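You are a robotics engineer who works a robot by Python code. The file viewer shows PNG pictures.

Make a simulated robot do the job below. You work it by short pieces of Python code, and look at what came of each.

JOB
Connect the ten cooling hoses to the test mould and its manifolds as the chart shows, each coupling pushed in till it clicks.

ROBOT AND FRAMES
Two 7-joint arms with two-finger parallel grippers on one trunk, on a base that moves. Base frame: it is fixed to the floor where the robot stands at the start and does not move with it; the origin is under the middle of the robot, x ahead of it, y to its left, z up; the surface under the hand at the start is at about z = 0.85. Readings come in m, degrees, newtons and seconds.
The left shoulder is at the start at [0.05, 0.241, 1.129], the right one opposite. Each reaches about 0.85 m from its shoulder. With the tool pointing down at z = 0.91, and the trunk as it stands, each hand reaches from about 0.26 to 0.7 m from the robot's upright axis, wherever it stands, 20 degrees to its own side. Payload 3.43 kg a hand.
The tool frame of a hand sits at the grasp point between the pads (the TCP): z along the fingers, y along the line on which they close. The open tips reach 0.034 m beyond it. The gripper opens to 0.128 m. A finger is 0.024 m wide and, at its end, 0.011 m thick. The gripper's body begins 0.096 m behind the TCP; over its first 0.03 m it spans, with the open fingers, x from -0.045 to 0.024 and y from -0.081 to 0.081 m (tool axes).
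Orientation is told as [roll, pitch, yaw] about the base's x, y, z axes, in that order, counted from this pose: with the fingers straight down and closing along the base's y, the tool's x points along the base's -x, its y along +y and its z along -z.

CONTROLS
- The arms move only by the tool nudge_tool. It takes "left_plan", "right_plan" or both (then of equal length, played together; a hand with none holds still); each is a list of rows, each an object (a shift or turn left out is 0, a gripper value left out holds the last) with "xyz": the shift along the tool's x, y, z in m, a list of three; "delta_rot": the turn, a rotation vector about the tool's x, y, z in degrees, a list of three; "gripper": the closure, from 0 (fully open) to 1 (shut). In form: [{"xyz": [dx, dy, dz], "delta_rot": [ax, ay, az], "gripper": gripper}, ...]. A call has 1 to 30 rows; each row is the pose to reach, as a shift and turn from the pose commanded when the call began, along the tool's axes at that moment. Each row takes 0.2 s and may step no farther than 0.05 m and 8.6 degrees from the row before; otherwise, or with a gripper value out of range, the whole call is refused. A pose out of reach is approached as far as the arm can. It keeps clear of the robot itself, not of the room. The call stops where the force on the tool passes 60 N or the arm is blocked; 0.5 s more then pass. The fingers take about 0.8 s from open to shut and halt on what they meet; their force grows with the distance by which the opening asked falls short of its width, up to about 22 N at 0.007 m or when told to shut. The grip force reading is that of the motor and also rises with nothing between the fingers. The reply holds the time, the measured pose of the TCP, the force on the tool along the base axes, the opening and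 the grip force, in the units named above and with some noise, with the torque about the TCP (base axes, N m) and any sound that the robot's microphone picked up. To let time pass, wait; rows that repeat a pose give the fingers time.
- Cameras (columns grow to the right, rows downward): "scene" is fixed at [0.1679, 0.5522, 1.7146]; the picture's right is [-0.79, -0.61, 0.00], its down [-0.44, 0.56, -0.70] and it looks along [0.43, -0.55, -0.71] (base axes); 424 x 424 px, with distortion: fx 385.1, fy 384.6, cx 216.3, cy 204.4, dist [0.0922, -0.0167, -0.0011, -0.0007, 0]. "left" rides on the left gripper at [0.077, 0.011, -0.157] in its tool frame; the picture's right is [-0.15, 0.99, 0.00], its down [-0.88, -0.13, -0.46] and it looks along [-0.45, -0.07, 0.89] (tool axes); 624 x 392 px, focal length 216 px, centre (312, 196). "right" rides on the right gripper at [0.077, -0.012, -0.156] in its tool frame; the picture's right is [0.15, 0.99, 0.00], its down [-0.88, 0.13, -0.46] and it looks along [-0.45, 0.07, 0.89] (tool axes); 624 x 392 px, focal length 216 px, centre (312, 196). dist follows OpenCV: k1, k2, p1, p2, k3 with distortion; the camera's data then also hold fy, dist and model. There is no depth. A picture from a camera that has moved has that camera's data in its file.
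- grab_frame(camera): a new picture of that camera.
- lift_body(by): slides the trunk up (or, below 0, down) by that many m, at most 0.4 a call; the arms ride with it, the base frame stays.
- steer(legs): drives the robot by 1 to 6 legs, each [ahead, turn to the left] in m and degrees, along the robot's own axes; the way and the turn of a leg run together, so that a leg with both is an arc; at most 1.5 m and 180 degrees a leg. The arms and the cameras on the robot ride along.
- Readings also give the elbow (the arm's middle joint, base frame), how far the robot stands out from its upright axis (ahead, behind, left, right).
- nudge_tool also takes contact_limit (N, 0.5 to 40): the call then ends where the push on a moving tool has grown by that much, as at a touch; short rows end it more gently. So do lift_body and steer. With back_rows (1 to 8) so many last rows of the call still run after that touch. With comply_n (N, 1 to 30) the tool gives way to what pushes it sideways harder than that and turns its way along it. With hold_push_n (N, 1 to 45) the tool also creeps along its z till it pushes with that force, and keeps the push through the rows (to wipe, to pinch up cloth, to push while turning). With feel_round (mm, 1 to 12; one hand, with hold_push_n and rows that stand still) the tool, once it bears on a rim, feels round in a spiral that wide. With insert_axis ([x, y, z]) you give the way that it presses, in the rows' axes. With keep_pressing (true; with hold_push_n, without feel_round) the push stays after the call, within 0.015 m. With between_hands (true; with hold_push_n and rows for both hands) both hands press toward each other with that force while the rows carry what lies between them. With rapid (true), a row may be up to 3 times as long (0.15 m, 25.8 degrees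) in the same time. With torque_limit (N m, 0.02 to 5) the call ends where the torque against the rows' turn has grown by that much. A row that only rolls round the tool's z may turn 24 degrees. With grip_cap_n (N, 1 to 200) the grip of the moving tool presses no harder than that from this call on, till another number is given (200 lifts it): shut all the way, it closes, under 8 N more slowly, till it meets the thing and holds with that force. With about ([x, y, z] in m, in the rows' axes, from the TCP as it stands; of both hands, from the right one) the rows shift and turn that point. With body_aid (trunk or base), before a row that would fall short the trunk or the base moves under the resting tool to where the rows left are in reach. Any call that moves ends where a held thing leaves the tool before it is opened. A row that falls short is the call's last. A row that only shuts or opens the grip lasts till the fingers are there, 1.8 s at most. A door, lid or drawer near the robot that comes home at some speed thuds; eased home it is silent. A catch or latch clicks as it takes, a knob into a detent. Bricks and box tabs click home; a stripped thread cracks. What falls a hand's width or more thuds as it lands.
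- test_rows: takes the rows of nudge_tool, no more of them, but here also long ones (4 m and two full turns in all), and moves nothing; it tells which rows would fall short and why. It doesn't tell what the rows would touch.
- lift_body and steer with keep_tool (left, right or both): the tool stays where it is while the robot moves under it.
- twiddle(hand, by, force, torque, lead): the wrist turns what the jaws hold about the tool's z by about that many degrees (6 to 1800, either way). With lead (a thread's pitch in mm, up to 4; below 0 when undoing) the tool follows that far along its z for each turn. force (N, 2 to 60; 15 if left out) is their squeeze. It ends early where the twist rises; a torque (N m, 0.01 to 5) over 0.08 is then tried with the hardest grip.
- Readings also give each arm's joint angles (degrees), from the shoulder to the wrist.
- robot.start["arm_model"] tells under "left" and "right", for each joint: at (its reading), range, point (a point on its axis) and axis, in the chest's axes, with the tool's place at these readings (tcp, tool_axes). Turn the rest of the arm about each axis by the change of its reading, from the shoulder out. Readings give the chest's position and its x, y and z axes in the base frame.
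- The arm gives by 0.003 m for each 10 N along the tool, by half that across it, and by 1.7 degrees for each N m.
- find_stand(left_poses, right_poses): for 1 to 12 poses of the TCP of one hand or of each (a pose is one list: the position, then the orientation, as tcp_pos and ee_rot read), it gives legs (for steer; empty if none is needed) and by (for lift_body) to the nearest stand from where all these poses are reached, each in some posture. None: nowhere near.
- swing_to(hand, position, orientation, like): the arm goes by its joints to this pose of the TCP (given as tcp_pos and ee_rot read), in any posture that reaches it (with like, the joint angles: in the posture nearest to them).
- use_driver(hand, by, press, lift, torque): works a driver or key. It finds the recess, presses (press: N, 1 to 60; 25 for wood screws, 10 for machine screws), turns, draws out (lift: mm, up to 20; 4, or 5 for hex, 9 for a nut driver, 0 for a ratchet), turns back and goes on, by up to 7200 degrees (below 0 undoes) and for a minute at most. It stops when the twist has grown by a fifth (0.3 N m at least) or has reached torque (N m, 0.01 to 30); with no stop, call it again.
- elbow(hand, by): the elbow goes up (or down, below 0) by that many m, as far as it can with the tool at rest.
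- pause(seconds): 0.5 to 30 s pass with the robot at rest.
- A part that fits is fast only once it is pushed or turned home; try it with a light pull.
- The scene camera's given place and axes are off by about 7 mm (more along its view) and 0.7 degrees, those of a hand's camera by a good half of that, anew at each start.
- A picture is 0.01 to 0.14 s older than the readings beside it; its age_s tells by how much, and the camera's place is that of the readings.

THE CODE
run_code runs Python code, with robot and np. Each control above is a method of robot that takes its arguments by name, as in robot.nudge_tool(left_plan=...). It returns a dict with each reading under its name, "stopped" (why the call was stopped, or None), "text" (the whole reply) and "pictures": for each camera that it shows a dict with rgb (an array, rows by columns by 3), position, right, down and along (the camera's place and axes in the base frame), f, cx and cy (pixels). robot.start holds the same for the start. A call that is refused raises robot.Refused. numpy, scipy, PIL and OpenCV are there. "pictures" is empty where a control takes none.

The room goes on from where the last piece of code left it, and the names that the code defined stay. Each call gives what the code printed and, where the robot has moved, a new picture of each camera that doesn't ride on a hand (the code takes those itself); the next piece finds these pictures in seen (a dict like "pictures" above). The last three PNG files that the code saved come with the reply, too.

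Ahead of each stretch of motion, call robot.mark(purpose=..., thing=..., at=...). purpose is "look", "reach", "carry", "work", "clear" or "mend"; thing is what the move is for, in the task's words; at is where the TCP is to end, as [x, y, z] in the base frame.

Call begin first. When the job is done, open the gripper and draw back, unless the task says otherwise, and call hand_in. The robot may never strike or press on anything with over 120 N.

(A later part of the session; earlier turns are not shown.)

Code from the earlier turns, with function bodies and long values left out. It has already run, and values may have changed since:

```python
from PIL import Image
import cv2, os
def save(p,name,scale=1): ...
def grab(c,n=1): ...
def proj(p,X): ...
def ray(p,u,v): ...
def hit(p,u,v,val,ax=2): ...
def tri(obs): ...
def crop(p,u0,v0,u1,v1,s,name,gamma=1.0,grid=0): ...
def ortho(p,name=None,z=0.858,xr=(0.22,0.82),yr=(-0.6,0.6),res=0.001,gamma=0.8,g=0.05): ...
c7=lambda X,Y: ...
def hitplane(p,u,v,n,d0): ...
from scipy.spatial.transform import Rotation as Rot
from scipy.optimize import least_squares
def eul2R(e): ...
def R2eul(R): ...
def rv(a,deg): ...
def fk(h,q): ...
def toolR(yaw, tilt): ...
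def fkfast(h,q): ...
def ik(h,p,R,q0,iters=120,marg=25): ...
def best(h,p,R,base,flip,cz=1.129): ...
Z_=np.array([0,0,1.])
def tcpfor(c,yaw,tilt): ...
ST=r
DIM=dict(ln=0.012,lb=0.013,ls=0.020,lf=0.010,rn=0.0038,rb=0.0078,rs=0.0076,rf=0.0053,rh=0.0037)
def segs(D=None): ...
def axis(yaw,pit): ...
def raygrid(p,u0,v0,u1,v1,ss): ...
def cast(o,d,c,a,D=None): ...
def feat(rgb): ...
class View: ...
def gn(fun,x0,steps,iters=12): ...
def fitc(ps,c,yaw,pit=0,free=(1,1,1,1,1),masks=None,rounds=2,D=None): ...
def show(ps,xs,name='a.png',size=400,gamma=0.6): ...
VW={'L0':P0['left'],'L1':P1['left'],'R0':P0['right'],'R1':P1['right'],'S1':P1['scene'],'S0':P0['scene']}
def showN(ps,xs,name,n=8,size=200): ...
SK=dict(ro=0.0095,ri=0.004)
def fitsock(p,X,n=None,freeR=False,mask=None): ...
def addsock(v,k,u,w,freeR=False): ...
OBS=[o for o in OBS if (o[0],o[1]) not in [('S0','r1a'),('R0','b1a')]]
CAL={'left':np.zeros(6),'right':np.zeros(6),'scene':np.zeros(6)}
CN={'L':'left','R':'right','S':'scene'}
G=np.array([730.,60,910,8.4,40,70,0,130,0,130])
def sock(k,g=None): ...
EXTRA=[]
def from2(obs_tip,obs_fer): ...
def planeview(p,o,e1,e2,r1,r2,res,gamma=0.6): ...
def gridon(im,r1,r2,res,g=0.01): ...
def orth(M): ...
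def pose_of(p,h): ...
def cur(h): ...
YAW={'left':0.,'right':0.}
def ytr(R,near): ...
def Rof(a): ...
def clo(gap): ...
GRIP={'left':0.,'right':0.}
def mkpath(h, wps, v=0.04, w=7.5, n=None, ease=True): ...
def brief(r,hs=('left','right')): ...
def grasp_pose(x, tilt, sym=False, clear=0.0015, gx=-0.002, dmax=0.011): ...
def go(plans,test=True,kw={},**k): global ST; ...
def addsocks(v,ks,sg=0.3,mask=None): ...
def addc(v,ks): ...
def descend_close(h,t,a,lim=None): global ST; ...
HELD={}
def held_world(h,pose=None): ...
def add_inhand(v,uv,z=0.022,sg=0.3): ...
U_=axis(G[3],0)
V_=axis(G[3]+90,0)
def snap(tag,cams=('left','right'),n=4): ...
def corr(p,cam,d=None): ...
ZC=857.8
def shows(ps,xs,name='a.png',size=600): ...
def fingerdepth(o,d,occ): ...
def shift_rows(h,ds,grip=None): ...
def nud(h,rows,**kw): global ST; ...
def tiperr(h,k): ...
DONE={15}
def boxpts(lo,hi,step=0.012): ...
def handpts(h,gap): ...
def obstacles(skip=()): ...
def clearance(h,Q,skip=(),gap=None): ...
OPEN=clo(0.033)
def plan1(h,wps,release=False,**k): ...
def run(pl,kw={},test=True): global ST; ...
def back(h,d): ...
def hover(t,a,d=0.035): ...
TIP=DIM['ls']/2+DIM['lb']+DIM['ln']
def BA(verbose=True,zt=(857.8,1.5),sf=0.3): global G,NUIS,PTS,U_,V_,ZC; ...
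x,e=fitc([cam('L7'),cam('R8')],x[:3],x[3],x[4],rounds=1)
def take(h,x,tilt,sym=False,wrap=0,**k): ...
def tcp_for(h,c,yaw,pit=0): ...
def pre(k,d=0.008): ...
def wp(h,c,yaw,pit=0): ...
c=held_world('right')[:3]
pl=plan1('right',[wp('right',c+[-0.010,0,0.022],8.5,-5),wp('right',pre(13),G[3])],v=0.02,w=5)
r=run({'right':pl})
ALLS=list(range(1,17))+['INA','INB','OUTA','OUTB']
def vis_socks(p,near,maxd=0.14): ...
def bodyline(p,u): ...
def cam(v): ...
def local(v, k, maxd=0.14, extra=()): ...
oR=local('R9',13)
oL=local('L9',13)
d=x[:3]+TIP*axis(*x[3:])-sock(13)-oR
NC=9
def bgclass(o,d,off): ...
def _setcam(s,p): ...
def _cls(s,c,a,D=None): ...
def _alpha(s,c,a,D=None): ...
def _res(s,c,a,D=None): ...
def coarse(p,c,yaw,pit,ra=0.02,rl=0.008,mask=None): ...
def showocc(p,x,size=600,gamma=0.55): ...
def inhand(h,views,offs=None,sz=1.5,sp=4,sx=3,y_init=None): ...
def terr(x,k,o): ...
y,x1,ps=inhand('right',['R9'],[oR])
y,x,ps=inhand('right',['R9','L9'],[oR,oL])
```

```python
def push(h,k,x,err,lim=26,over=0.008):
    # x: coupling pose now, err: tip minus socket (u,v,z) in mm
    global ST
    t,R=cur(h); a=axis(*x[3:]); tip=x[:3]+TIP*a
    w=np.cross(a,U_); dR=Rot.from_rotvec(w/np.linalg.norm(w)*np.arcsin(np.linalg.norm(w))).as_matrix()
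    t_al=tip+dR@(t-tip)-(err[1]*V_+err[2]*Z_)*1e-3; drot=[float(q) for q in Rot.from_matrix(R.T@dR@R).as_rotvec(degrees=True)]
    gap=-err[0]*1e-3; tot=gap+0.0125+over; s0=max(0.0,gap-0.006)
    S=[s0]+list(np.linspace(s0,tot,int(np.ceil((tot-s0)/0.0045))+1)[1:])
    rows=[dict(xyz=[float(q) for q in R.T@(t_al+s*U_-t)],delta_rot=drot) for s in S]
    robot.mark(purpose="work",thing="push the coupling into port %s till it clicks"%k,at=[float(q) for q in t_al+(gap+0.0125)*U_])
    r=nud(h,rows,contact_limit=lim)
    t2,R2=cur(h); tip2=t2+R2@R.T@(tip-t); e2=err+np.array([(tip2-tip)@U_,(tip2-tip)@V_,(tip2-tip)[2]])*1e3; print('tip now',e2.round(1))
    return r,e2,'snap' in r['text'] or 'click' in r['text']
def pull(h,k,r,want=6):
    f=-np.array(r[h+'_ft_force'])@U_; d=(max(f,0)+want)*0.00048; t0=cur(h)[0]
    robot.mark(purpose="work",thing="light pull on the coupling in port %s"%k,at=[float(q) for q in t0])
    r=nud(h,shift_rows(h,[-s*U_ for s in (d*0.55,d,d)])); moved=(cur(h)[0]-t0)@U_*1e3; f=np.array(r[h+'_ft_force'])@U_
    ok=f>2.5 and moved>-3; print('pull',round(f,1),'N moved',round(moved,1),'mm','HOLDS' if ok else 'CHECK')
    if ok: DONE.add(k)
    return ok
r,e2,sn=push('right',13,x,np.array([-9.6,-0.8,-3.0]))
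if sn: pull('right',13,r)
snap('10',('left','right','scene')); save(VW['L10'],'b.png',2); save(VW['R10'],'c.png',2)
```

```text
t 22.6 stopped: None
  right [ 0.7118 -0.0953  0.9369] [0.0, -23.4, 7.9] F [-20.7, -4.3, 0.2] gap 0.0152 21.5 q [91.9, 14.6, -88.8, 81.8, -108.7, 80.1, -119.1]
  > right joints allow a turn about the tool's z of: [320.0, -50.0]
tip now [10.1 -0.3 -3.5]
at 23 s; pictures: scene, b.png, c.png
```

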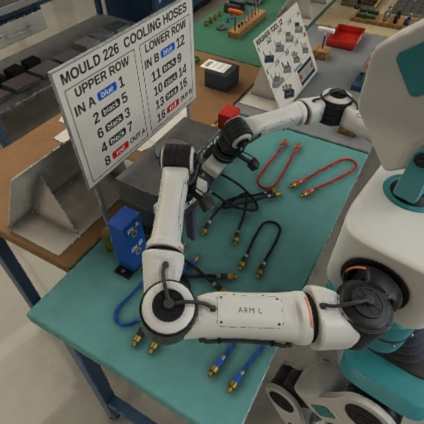

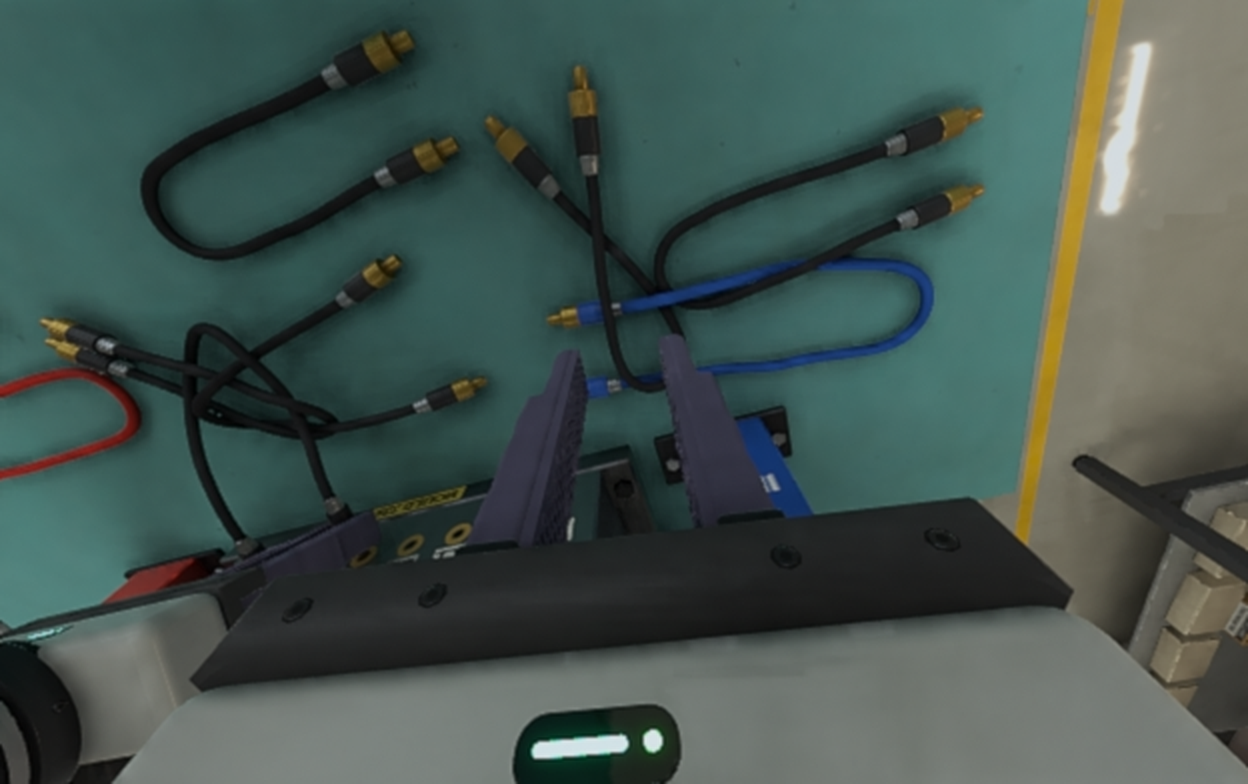

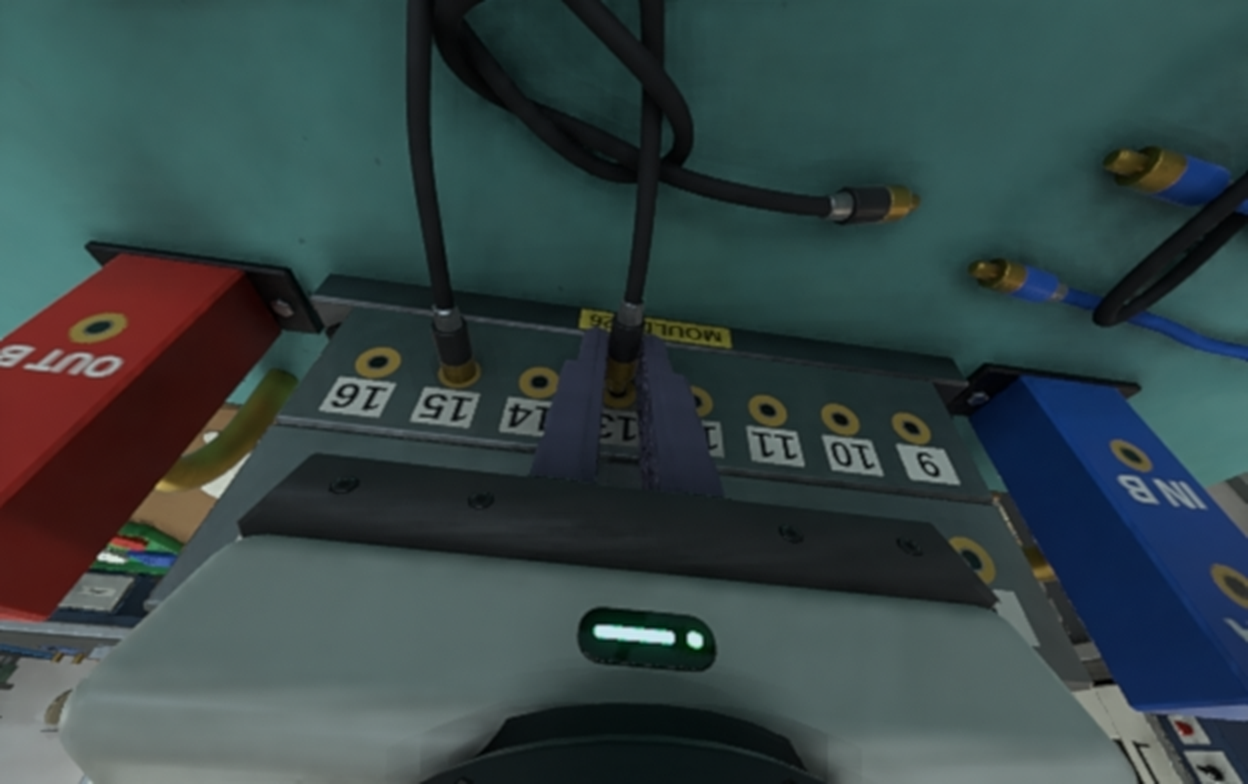

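```python
oR=local('R10',13); oL=local('L10',13)
HELD['right']=(np.array([0.010,0,0.022]),25,False)
y,x,ps=inhand('right',['R10','L10'],[oR,oR],sx=8,sz=4,sp=10); print(x,terr(x,13,oR))
shows(ps,[x,x],size=700)
crop(VW['R10'],285,140,340,215,12,'b.png',0.55,5); crop(VW['L10'],140,230,210,300,12,'c.png',0.55,5)
print(ST['text'])
```

```text
R10 [(10, np.float64(-0.5), np.float64(-1.0)), (11, np.float64(-0.3), np.float64(-1.0)), (16, np.float64(-0.7), np.float64(-1.3))]
L10 [(11, np.float64(-0.2), np.float64(0.3)), (12, np.float64(0.1), np.float64(0.5))]
in hand [12.1 -0.4 22.6] [19.5 -0.5] was [10.  0. 22.] 25 0.0068
[ 0.7105 -0.0966  0.909   7.3749  4.0512] [-0.3568 -0.593  -1.9884]
time: 22.6
left_tcp_pos: [0.5904, 0.1339, 1.0019]
left_ee_rot: [-0.1, -0.1, 0.3]
left_ft_force: [-0.2, 0.2, 0.9]
left_torque: [0.03, 0.03, 0.02]
left_finger_gap: 0.0363
left_finger_force: 0.0
left_joint angles: [97.7, 44.2, -81.0, 99.2, -82.1, 103.2, -123.7]
left_elbow: [0.4142, 0.3656, 1.1639]
right_tcp_pos: [0.7118, -0.0953, 0.9369]
right_ee_rot: [0.0, -23.4, 7.9]
right_ft_force: [-20.7, -4.3, 0.2]
right_torque: [-0.14, 0.5, -0.1]
right_finger_gap: 0.0152
right_finger_force: 21.5
right_joint angles: [91.9, 14.6, -88.8, 81.8, -108.7, 80.1, -119.1]
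right_elbow: [0.4866, -0.3768, 1.1388]
right joints allow a turn about the tool's z of: [320.0, -50.0]
trunk travel left (down, up): [-0.302, 0.099]
robot x, y, heading: [0.1335, -0.0799, 0.1]
stands out: [0.607, 0.28, 0.509, 0.359]
chest position: [0.1301, -0.0791, 1.131]
chest axes: [[1.0, 0.0025, 0.0021], [-0.0025, 1.0, 0.0004], [-0.0021, -0.0004, 1.0]]
at 23 s; pictures: a.png, b.png, c.png
```

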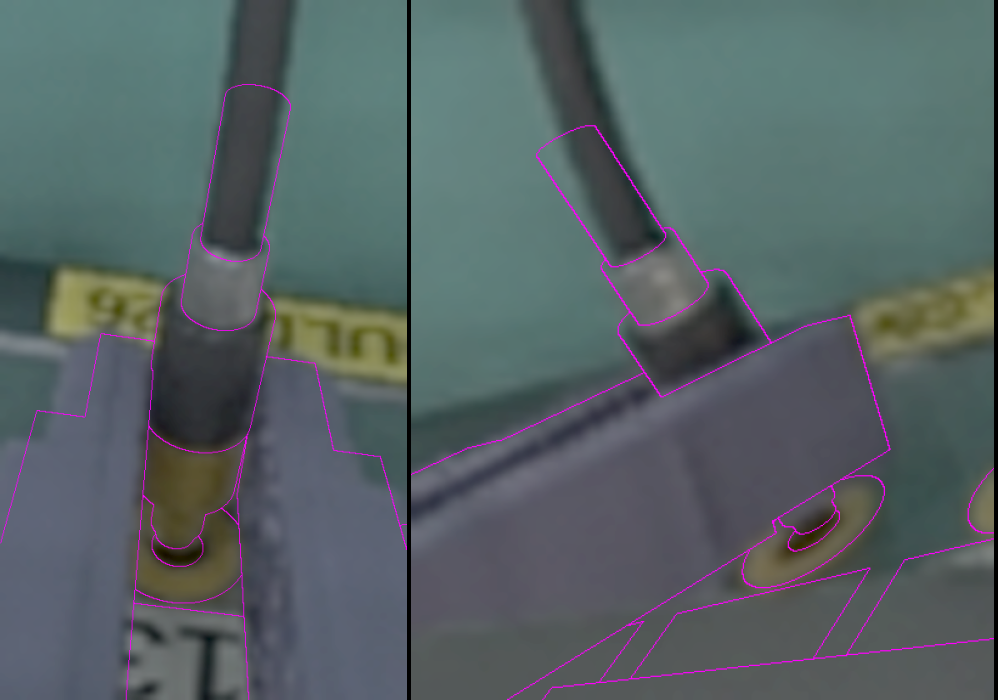

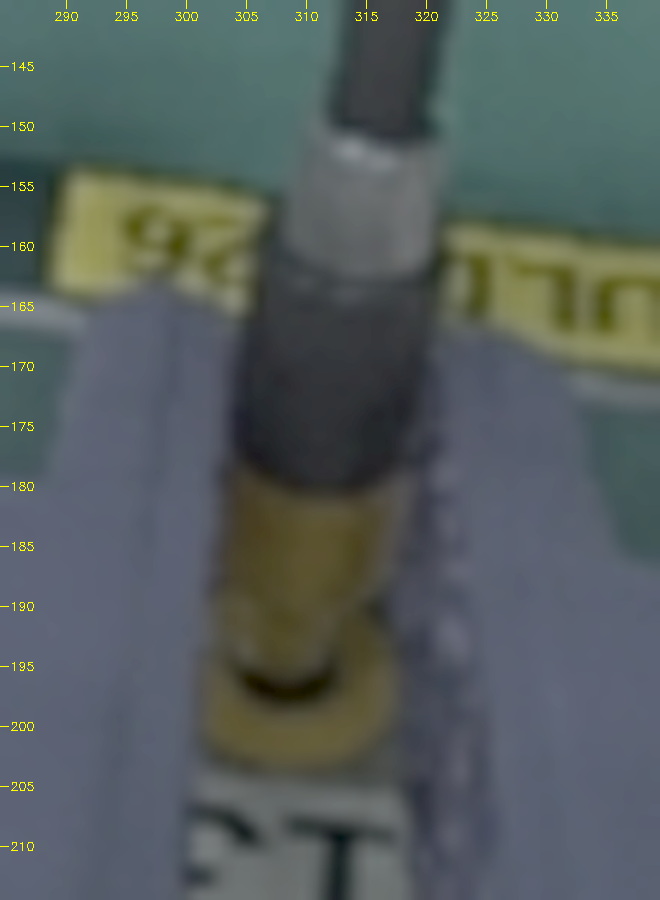

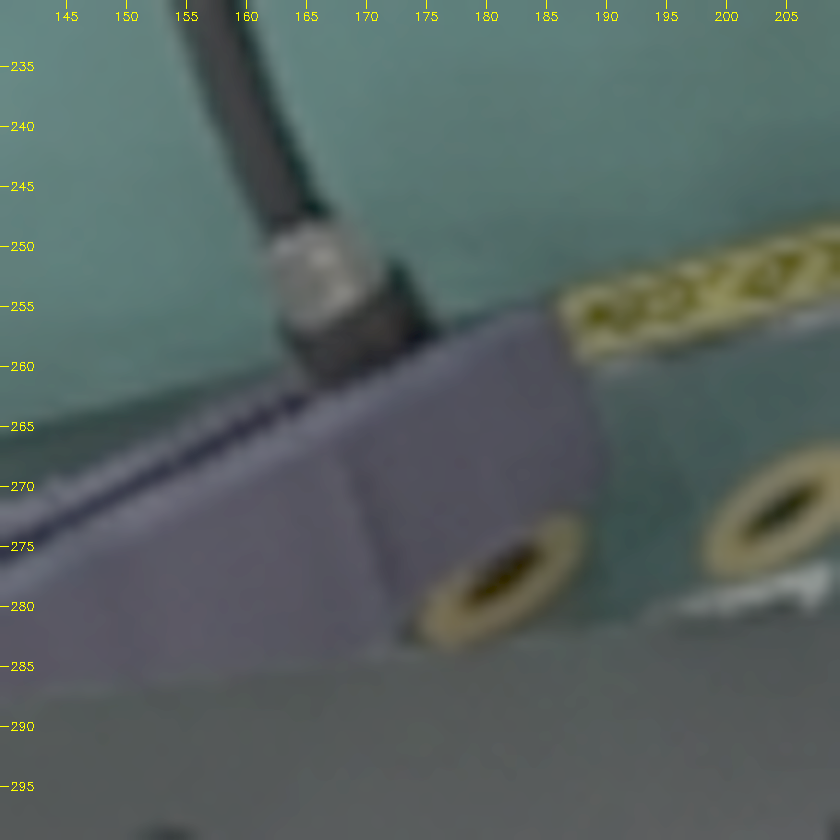

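```python
HELD['right']=(np.array([y[0],0,y[2]]),y[3],False)
robot.mark(purpose="mend",thing="coupling that missed the bore of port 13",at=[float(q) for q in cur('right')[0]-0.002*U_])
t,R=cur('right')
r=nud('right',[dict(xyz=[float(q) for q in R.T@(-s*U_)],delta_rot=[0,0,0]) for s in (0.006,0.0125)])
snap('11')
oR=local('R11',13)
y,x,ps=inhand('right',['R11','L11'],[oR,oR],sx=2,sz=2,sp=5); print(x,terr(x,13,oR))
y1,x1,ps1=inhand('right',['R11'],[oR],sx=2,sz=2,sp=5); print(x1,terr(x1,13,oR))
shows(ps,[x,x],size=700)
```

```text
t 23.4 stopped: None
  right [ 0.7117 -0.0984  0.9366] [0.3, -25.2, 7.6] F [-0.4, 0.0, -0.1] gap 0.015 21.9 q [92.0, 16.1, -89.0, 85.3, -110.5, 79.6, -116.7]
  > right joints allow a turn about the tool's z of: [320.0, -50.0]
R11 [(10, np.float64(1.3), np.float64(-0.6)), (11, np.float64(1.3), np.float64(-0.6)), (16, np.float64(-0.1), np.float64(-0.9))]
in hand [12.3 -0.4 22.3] [19.5 -0.2] was [12.1  0.  22.6] 19.5 0.0072
[ 0.7075 -0.0968  0.9114  7.4923  5.7488] [-3.38   -1.5009  1.1208]
in hand [12.4 -0.3 22.4] [20.3 -0.1] was [12.1  0.  22.6] 19.5 0.0076
[ 0.7075 -0.0968  0.9113  7.6153  4.9669] [-3.411  -1.3776  0.5188]
at 23 s; pictures: scene, a.png
```

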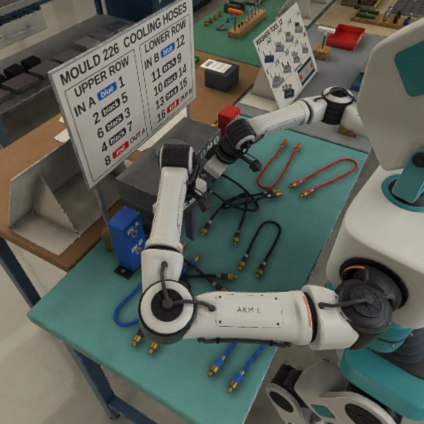

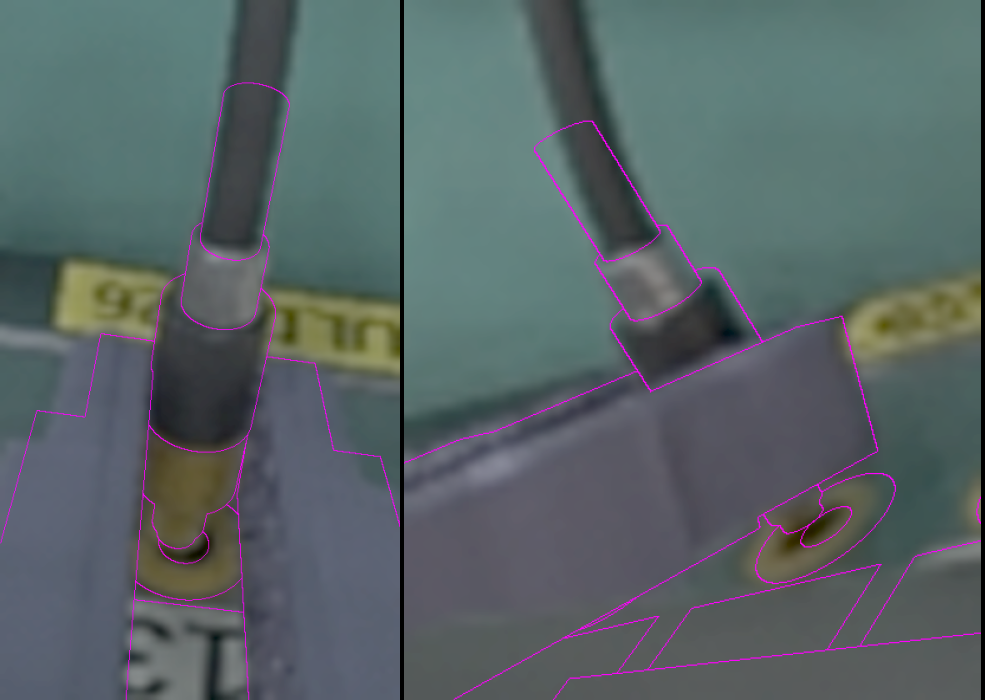

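```python
def align_rows(h,x,err,to_u):
    t,R=cur(h); a=axis(*x[3:]); tip=x[:3]+TIP*a
    w=np.cross(a,U_); dR=Rot.from_rotvec(w/np.linalg.norm(w)*np.arcsin(np.linalg.norm(w))).as_matrix()
    t_al=tip+dR@(t-tip)-((err[0]-to_u)*U_+err[1]*V_+err[2]*Z_)*1e-3; drot=[float(q) for q in Rot.from_matrix(R.T@dR@R).as_rotvec(degrees=True)]
    return [dict(xyz=[float(q) for q in R.T@(t_al-t)],delta_rot=drot)]
def setref(h,x,err):
    t,R=cur(h); tip=x[:3]+TIP*axis(*x[3:]); REF[h]=(R.T@(tip-t),R.T@axis(*x[3:]),tip-(err[0]*U_+err[1]*V_+err[2]*Z_)*1e-3)
def enow(h):
    t,R=cur(h); tp,al,s=REF[h]; d=t+R@tp-s; a=R@al
    return np.array([d@U_*1e3,d@V_*1e3,d[2]*1e3,np.degrees(np.arcsin(a@V_)),np.degrees(np.arcsin(a[2]))]).round(1)
REF={}
x[4]=5.3; err=np.array([-3.4,-1.4,0.8]); setref('right',x,err)
r=nud('right',align_rows('right',x,err,-2.0)); print(enow('right'))
def feel(h,n,mm=3):
    t,R=cur(h); return nud(h,[{'xyz':[0,0,0]}]*2,hold_push_n=n,feel_round=mm,insert_axis=[float(q) for q in R.T@U_])
r=feel('right',6); print(enow('right'))
snap('12'); crop(VW['R12'],285,140,340,215,12,'b.png',0.55,5); crop(VW['L12'],140,230,210,300,12,'c.png',0.55,5)
```

```text
t 24.1 stopped: None
  right [ 0.7129 -0.094   0.938 ] [0.1, -19.8, 8.6] F [0.0, 0.0, -0.6] gap 0.015 21.7 q [92.3, 13.2, -87.8, 77.9, -104.8, 82.1, -123.1]
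  > right joints allow a turn about the tool's z of: [320.0, -50.0]
[-2.  -0.2  0.3  0.  -0. ]
t 32.8 stopped: stopped in row 2 (right hand): it sank and bears again, or is held from two sides; the commanded pose is now the measured one
  right [ 0.7197 -0.0932  0.9412] [-0.4, -18.3, 9.0] F [-0.2, 1.4, -0.3] gap 0.015 21.7 q [92.6, 11.2, -87.7, 73.2, -103.3, 82.8, -126.2]
  > left_mean force: [-0.01, 0.13, -0.13]
  > right_mean force: [-4.85, -0.96, 0.85]
  > right joints allow a turn about the tool's z of: [320.0, -40.0]
  > the right tool went since the first touch: [0.0039, 0.0005, 0.0001]
  > stopped in row 2 (right hand): it sank and bears again, or is held from two sides; the commanded pose is now the measured one
[ 5.5 -1.3  0.6  0.2 -1.6]
at 33 s; pictures: scene, b.png, c.png
```

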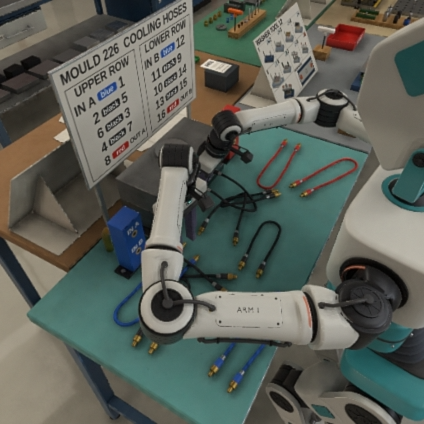

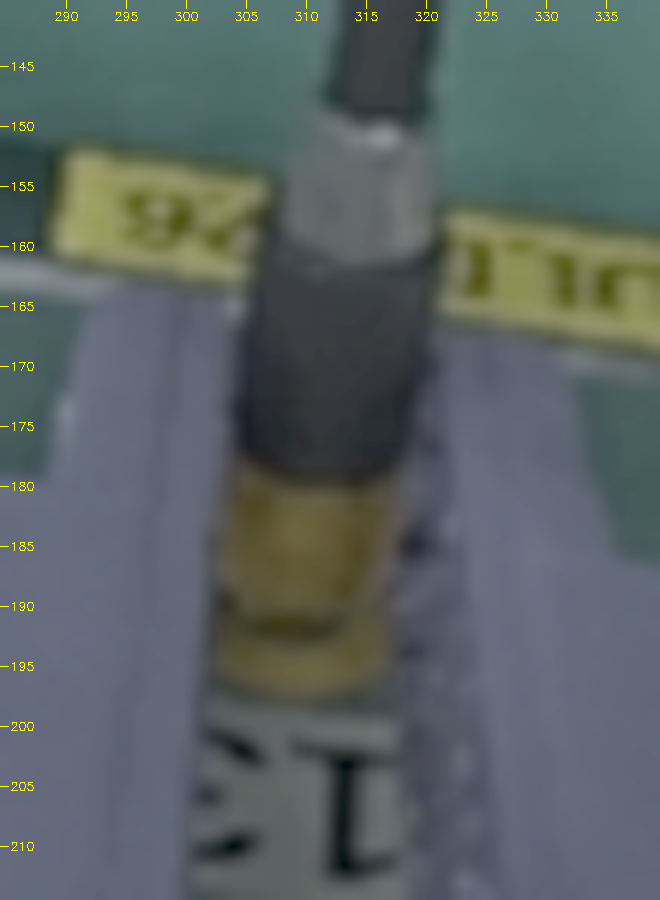

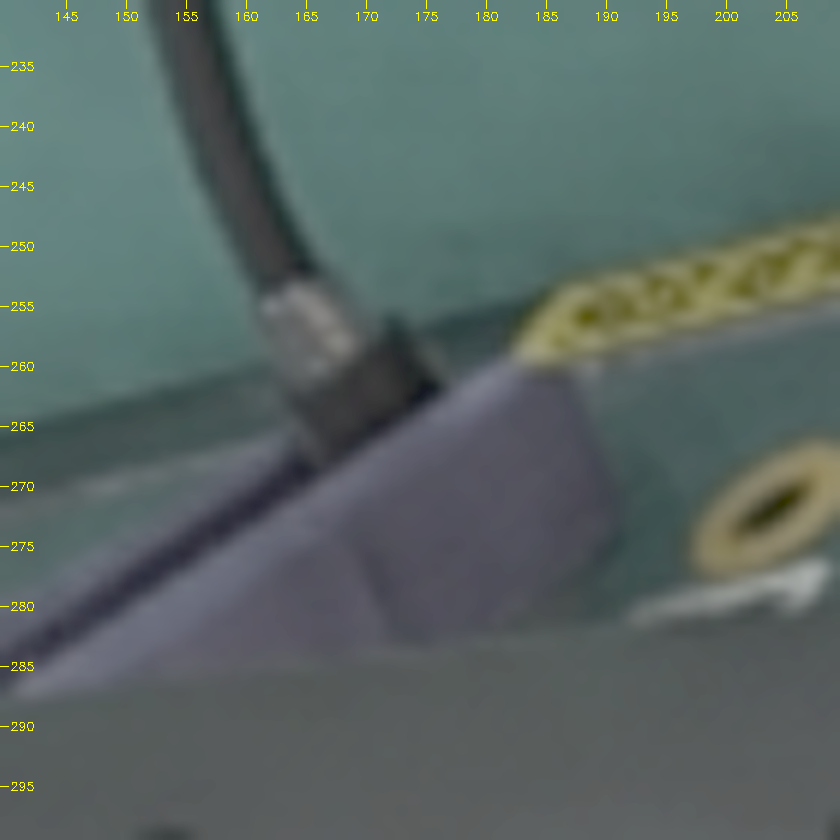

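```python
robot.mark(purpose="mend",thing="new grip on the sleeve of the coupling in port 13",at=[float(q) for q in cur('right')[0]-0.012*U_])
r=nud('right',shift_rows('right',[0.003*U_]),contact_limit=4); print(enow('right'))
xb=held_world('right')
g=clo(0.020)
r=nud('right',[{'gripper':g}]+shift_rows('right',[-0.007*U_,-0.0135*U_],g)); GRIP['right']=g
snap('13'); oR=local('R13',13)
p=cam('R13'); p['off']=oR; pl_=cam('L13')
x,e=fitc([p,pl_],xb[:3],8.4,0,rounds=2); print(x,e,terr(x,13,oR)); tc,Rc=cur('right'); print(Rc.T@(x[:3]-tc))
shows([p,pl_],[x,x],size=700)
```

```text
t 33.8 stopped: stopped in row 1 (right hand): the force on the tool changed by as much as was asked; the commanded pose now lies on the row's line, as far along as the tool got
  right [ 0.7197 -0.0932  0.9412] [-0.5, -18.2, 8.9] F [-0.6, -0.9, -0.4] gap 0.015 21.8 q [92.6, 11.2, -87.7, 73.1, -103.2, 82.9, -126.2]
  > right joints allow a turn about the tool's z of: [320.0, -40.0]
  > stopped in row 1 (right hand): the force on the tool changed by as much as was asked; the commanded pose now lies on the row's line, as far along as the tool got
[ 5.5 -1.3  0.6  0.2 -1.6]
t 35.1 stopped: None
  right [ 0.7079 -0.0962  0.9399] [-0.5, -18.2, 8.9] F [-0.7, -0.1, -0.5] gap 0.0204 0.1 q [92.7, 12.8, -87.8, 77.3, -103.5, 83.4, -123.6]
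  > right joints allow a turn about the tool's z of: [320.0, -50.0]
R13 [(10, np.float64(-1.1), np.float64(0.8)), (11, np.float64(-0.8), np.float64(0.7)), (16, np.float64(-1.1), np.float64(0.0))]
[ 0.7166 -0.0958  0.9131  8.615   3.0574] 0.007490037163946864 [5.8416 0.573  0.005 ]
[ 0.0008 -0.      0.028 ]
at 35 s; pictures: scene, a.png
```

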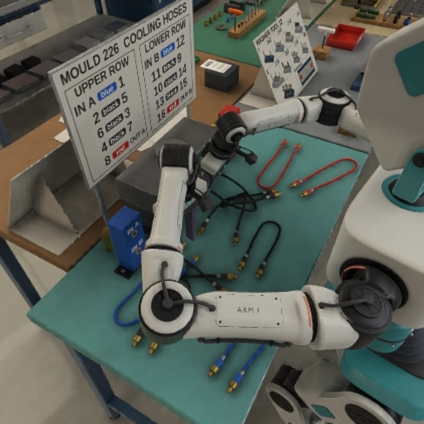

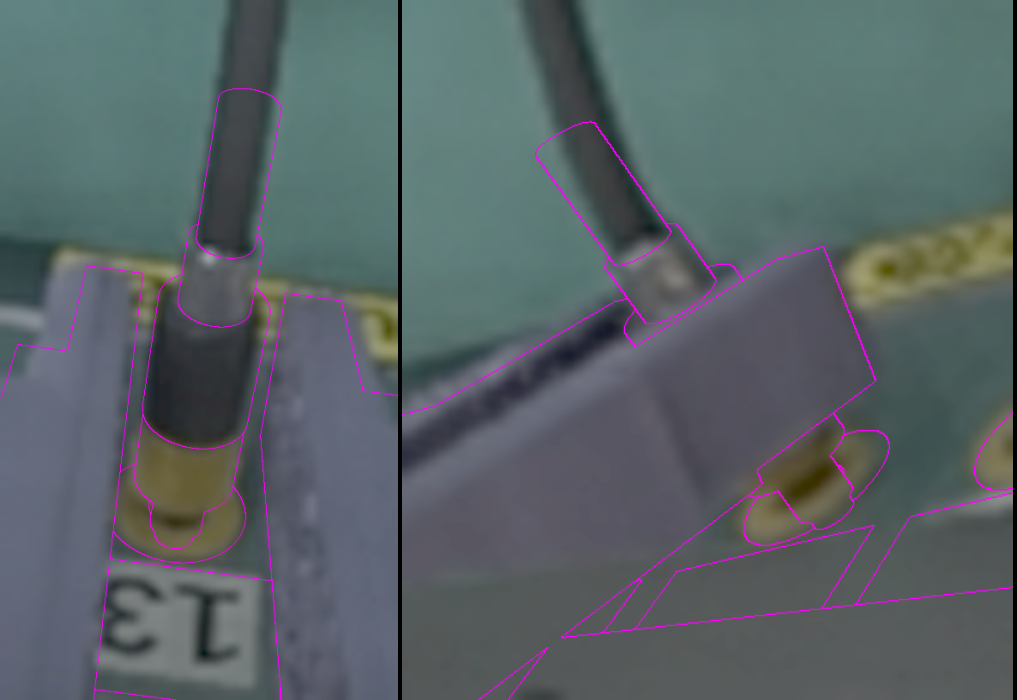

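```python
r=nud('right',[dict(xyz=[0.002,0,0.005]),dict(xyz=[0.002,0,0.005],gripper=1.0)]); GRIP['right']=1.0
setref('right',x,np.array([5.8,0,0.]))
robot.mark(purpose="work",thing="push the coupling into port 13 till it clicks",at=[float(q) for q in cur('right')[0]+0.007*U_])
r=nud('right',shift_rows('right',[s*U_+s*0.1*Z_ for s in (0.004,0.008,0.012,0.0155)]),contact_limit=22); print(enow('right'))
if 'snap' in r['text']: pull('right',13,r); print(enow('right'))
snap('14',('left','right','scene')); save(VW['L14'],'b.png',2); save(VW['R14'],'c.png',2)
```

```text
t 35.8 stopped: None
  right [ 0.7076 -0.0962  0.9363] [-0.5, -18.2, 9.0] F [-2.5, -0.9, 0.7] gap 0.0153 22.2 q [92.3, 12.9, -88.1, 77.6, -103.8, 83.0, -123.4]
  > right joints allow a turn about the tool's z of: [320.0, -50.0]
t 37.1 stopped: None
  right [ 0.7144 -0.095   0.9362] [-0.7, -16.8, 9.0] F [-21.7, -5.2, 1.5] gap 0.0154 21.9 q [92.3, 10.9, -87.9, 72.8, -102.3, 83.7, -126.4]
  > right joints allow a turn about the tool's z of: [320.0, -40.0]
  > heard: snap
[11.3 -0.3 -0.8  0.3  1.5]
t 37.9 stopped: None
  right [ 0.7135 -0.095   0.9352] [-0.4, -18.6, 8.8] F [6.2, 2.0, -1.2] gap 0.0153 21.9 q [92.4, 12.6, -88.1, 76.6, -103.9, 82.7, -123.9]
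  > right joints allow a turn about the tool's z of: [320.0, -50.0]
pull 6.4 N moved 0.1 mm HOLDS
[12.  -0.9  1.6  0.2  3.3]
at 38 s; pictures: scene, b.png, c.png
```

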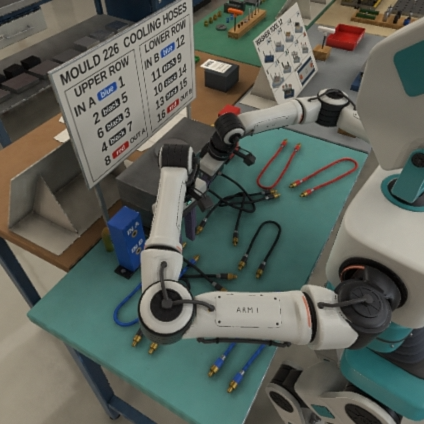

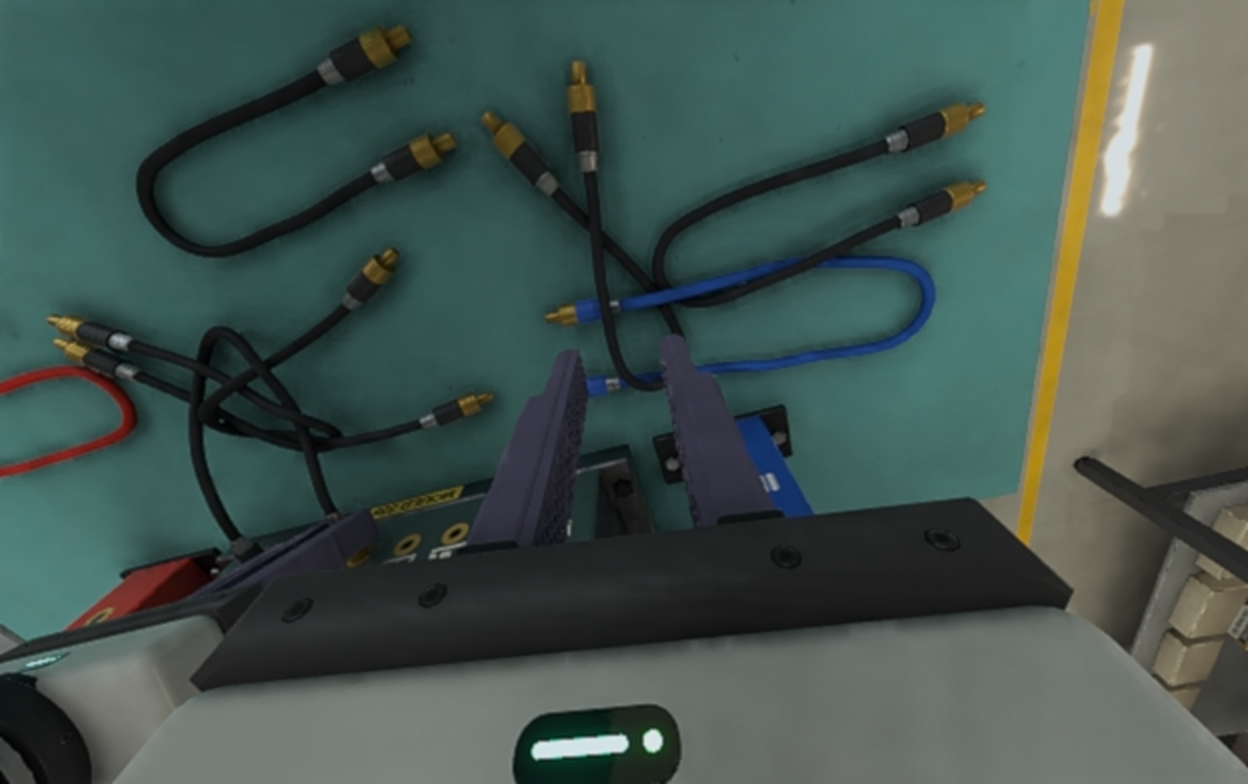

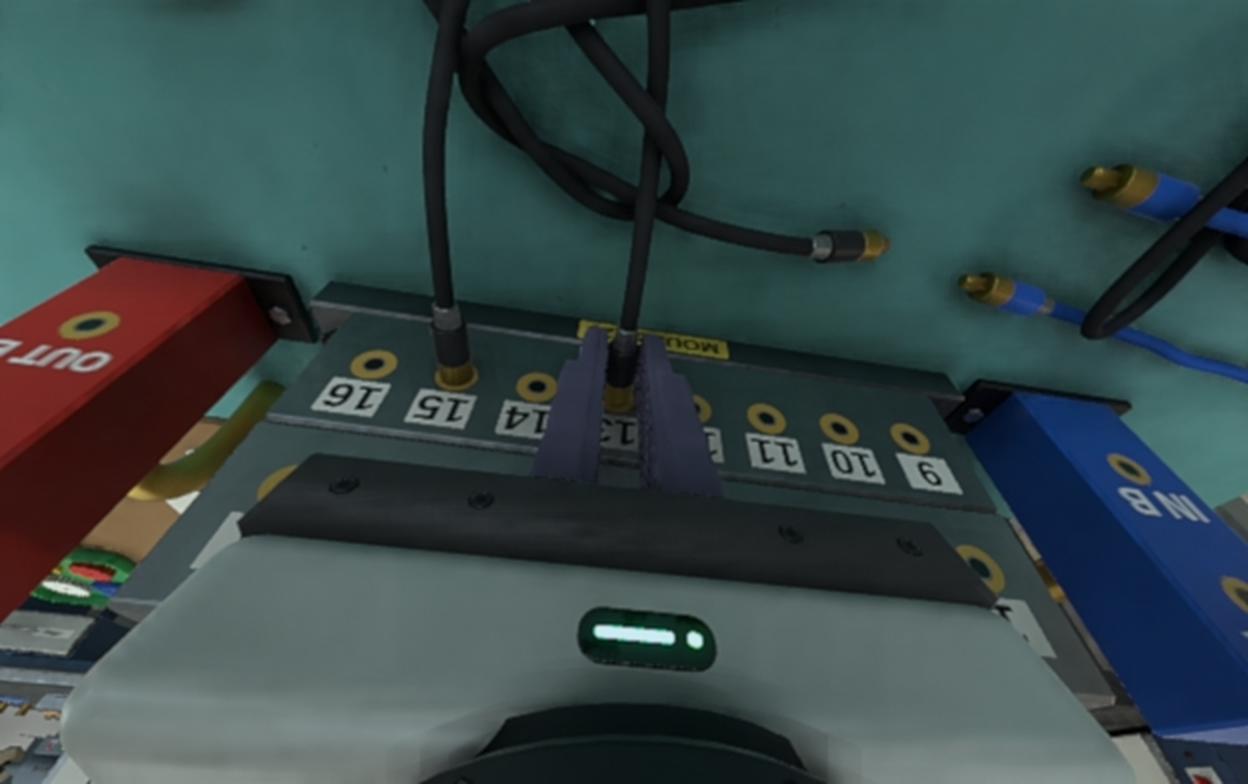

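```python
crop(VW['L14'],15,110,265,290,5,'a.png',0.5,10); crop(VW['S14'],190,170,320,280,9,'b.png',0.55,10)
Image.fromarray(np.vstack([ortho(cam(v),z=0.86,xr=(0.4,0.8),yr=(-0.45,0.2),res=0.0006,gamma=0.6) for v in ['S14','L14']])).save('c.png')
```

```text
at 38 s; pictures: a.png, b.png, c.png
```

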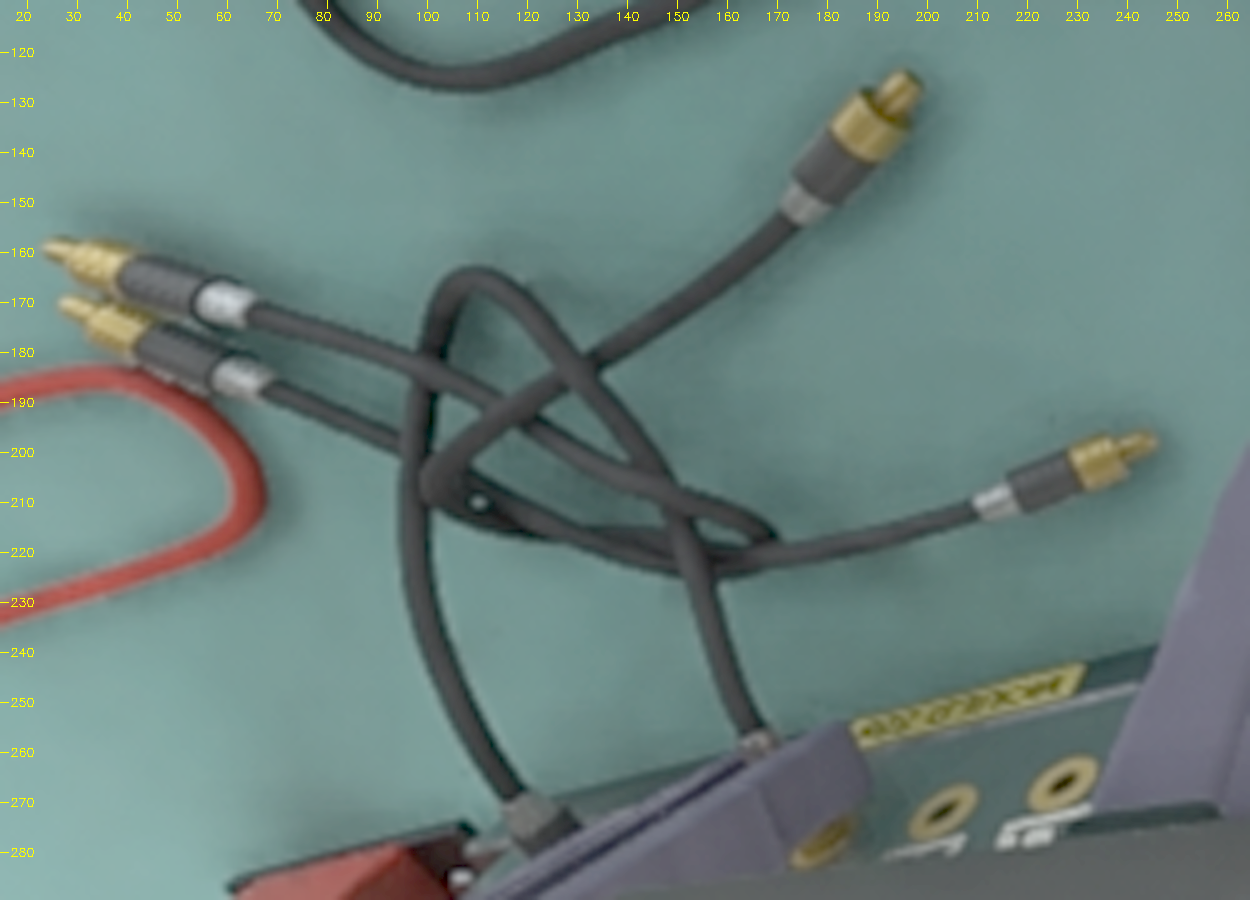

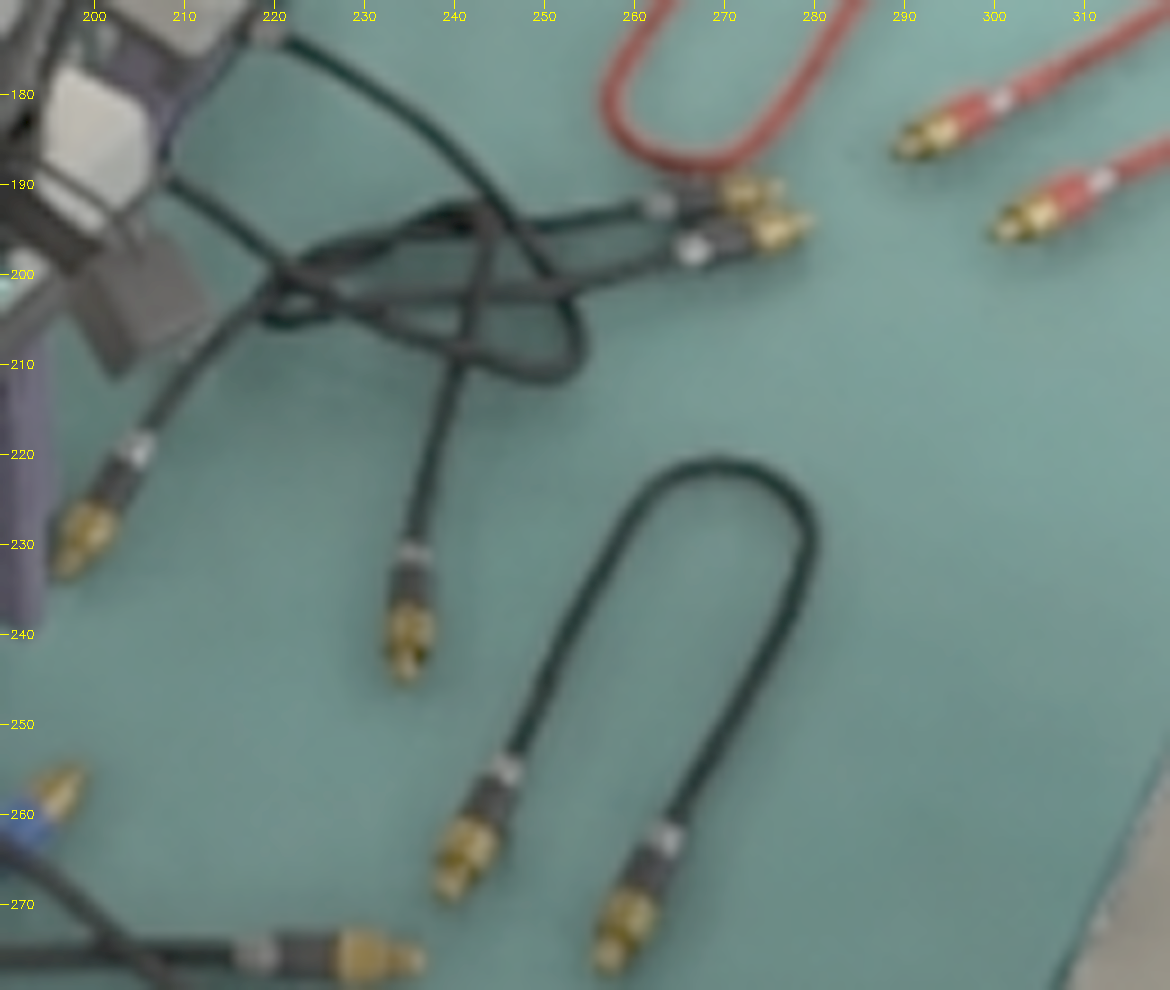

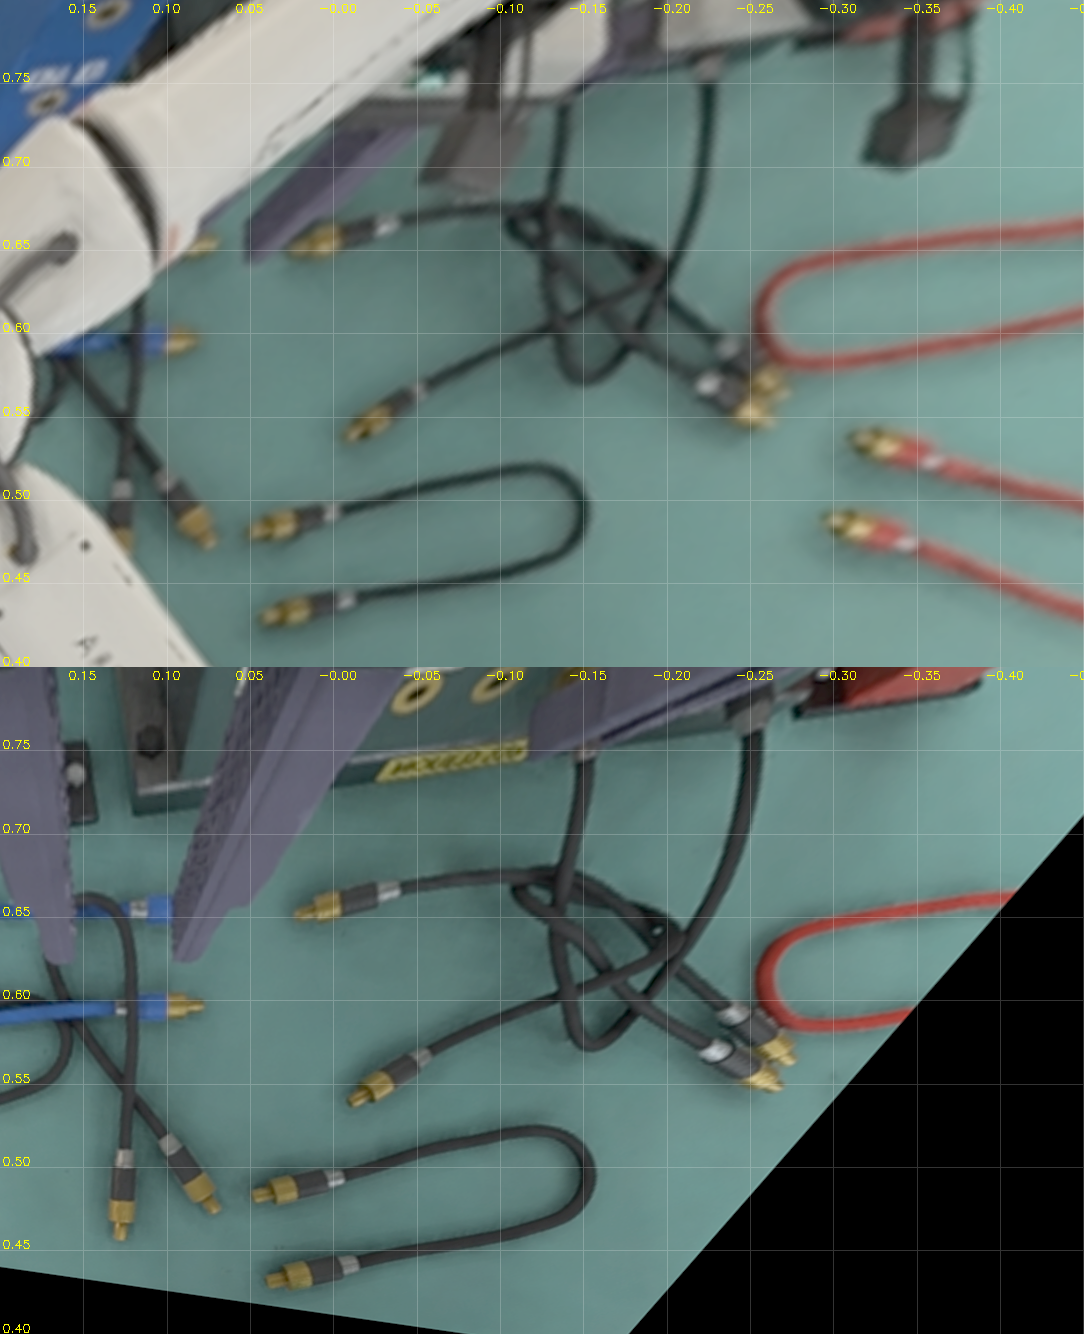

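```python
from scipy.spatial import cKDTree
def handhand(pl):
    Qs={}
    for h in ('left','right'):
        if h in pl: Q=pl[h][1]; Qs[h]=np.vstack([Q[:1]]*(len(pl[h][0])-len(Q))+[Q])
        else: t,R=cur(h); Qs[h]=np.array([np.r_[t,ytr(R,YAW[h]),GRIP[h]]])
    N=max(len(Q) for Q in Qs.values()); out=[]
    for i in range(N):
        W=[]
        for h,Q in Qs.items():
            q=Q[min(i,len(Q)-1)]; W.append(q[:3]+np.vstack(list(handpts(h,0.033).values()))[::3]@Rof(q[3:6]).T)
        out.append(cKDTree(W[0]).query(W[1])[0].min())
    return 'hands %.0fmm@%d'%(min(out)*1e3,int(np.argmin(out)))
def report(pl,skip=()):
    for h in pl: print(h,len(pl[h][0]),clearance(h,pl[h][1],skip))
    print(handhand(pl))
def find(views,c,yaw,pit=0,flat=False,search=True,ra=0.015,rl=0.008):
    ps=[cam(v) for v in views]; c=np.array(c,float)
    if search: c=coarse(ps[0],c,yaw,pit,ra,rl)
    x,e=fitc(ps,c,yaw,pit,free=(1,1,0,1,0) if flat else (1,1,1,1,1)); print('found',x,round(e,4)); return x,ps
ZT=0.850
x,ps=find(['L14','S14'],[0.553,-0.038,0.861],122,-8); xD1=x
t,a,gz=grasp_pose(x,12,gx=-0.001); print(t,a,gz)
pl={'left':plan1('left',[(hover(t,a,0.045),a,OPEN)]),
    'right':plan1('right',[back('right',0.036),([0.66,-0.20,0.995],(0,12),None),([0.60,-0.36,1.0],(-15,5),None)],release=True)}
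report(pl,(13,)); shows(ps,[x,x],size=400)
```

```text
found [  0.5571  -0.039    0.8587 122.5565   2.377 ] 0.0046
[ 0.5608 -0.0449  0.8867] (np.float64(122.55650038608783), 12) 0.028799999999999968
left 18 ['body-mould 64mm@8', 'body-in 91mm@0', 'cam-mould 100mm@17', 'finger-in 104mm@0', 'finger-mould 107mm@4']
right 11 ['finger-mould 15mm@0', 'body-mould 33mm@0', 'finger-c15 36mm@2', 'finger-plate 50mm@0', 'body-out 115mm@3']
hands 69mm@2
at 38 s; pictures: a.png
```

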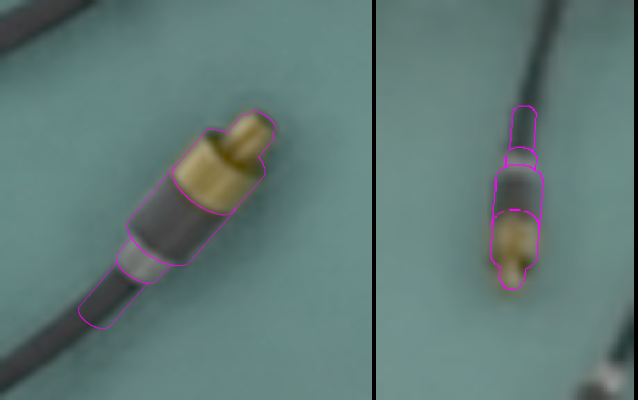

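```python
robot.mark(purpose="reach",thing="coupling of the black hose for port 10",at=[float(q) for q in t])
r=run(pl)
snap('15',('left','right','scene'))
x,ps=find(['L15','L14','R15'],x[:3],x[3],0,search=False); shows(ps,[x]*3,size=400); save(VW['R15'],'b.png',2); save(VW['L15'],'c.png',2)
```

```text
t 42.7 stopped: None
  left [ 0.5649 -0.0532  0.93  ] [0.0, -12.2, 122.8] F [0.4, -0.3, -0.5] gap 0.0341 0.0 q [97.5, 8.0, -94.4, 82.3, -78.8, 99.5, 16.7]
  right [ 0.5962 -0.3601  1.0022] [-0.3, -4.6, -15.1] F [-0.5, -0.5, -0.5] gap 0.0331 0.1 q [97.6, 55.0, -80.3, 103.0, -86.4, 102.8, -116.4]
  > left joints allow a turn about the tool's z of: [190.0, -160.0]
  > right joints allow a turn about the tool's z of: [290.0, -50.0]
found [  0.5565  -0.0369   0.8611 121.9484   5.9799] 0.0059
at 43 s; pictures: scene, a.png, b.png, c.png
```

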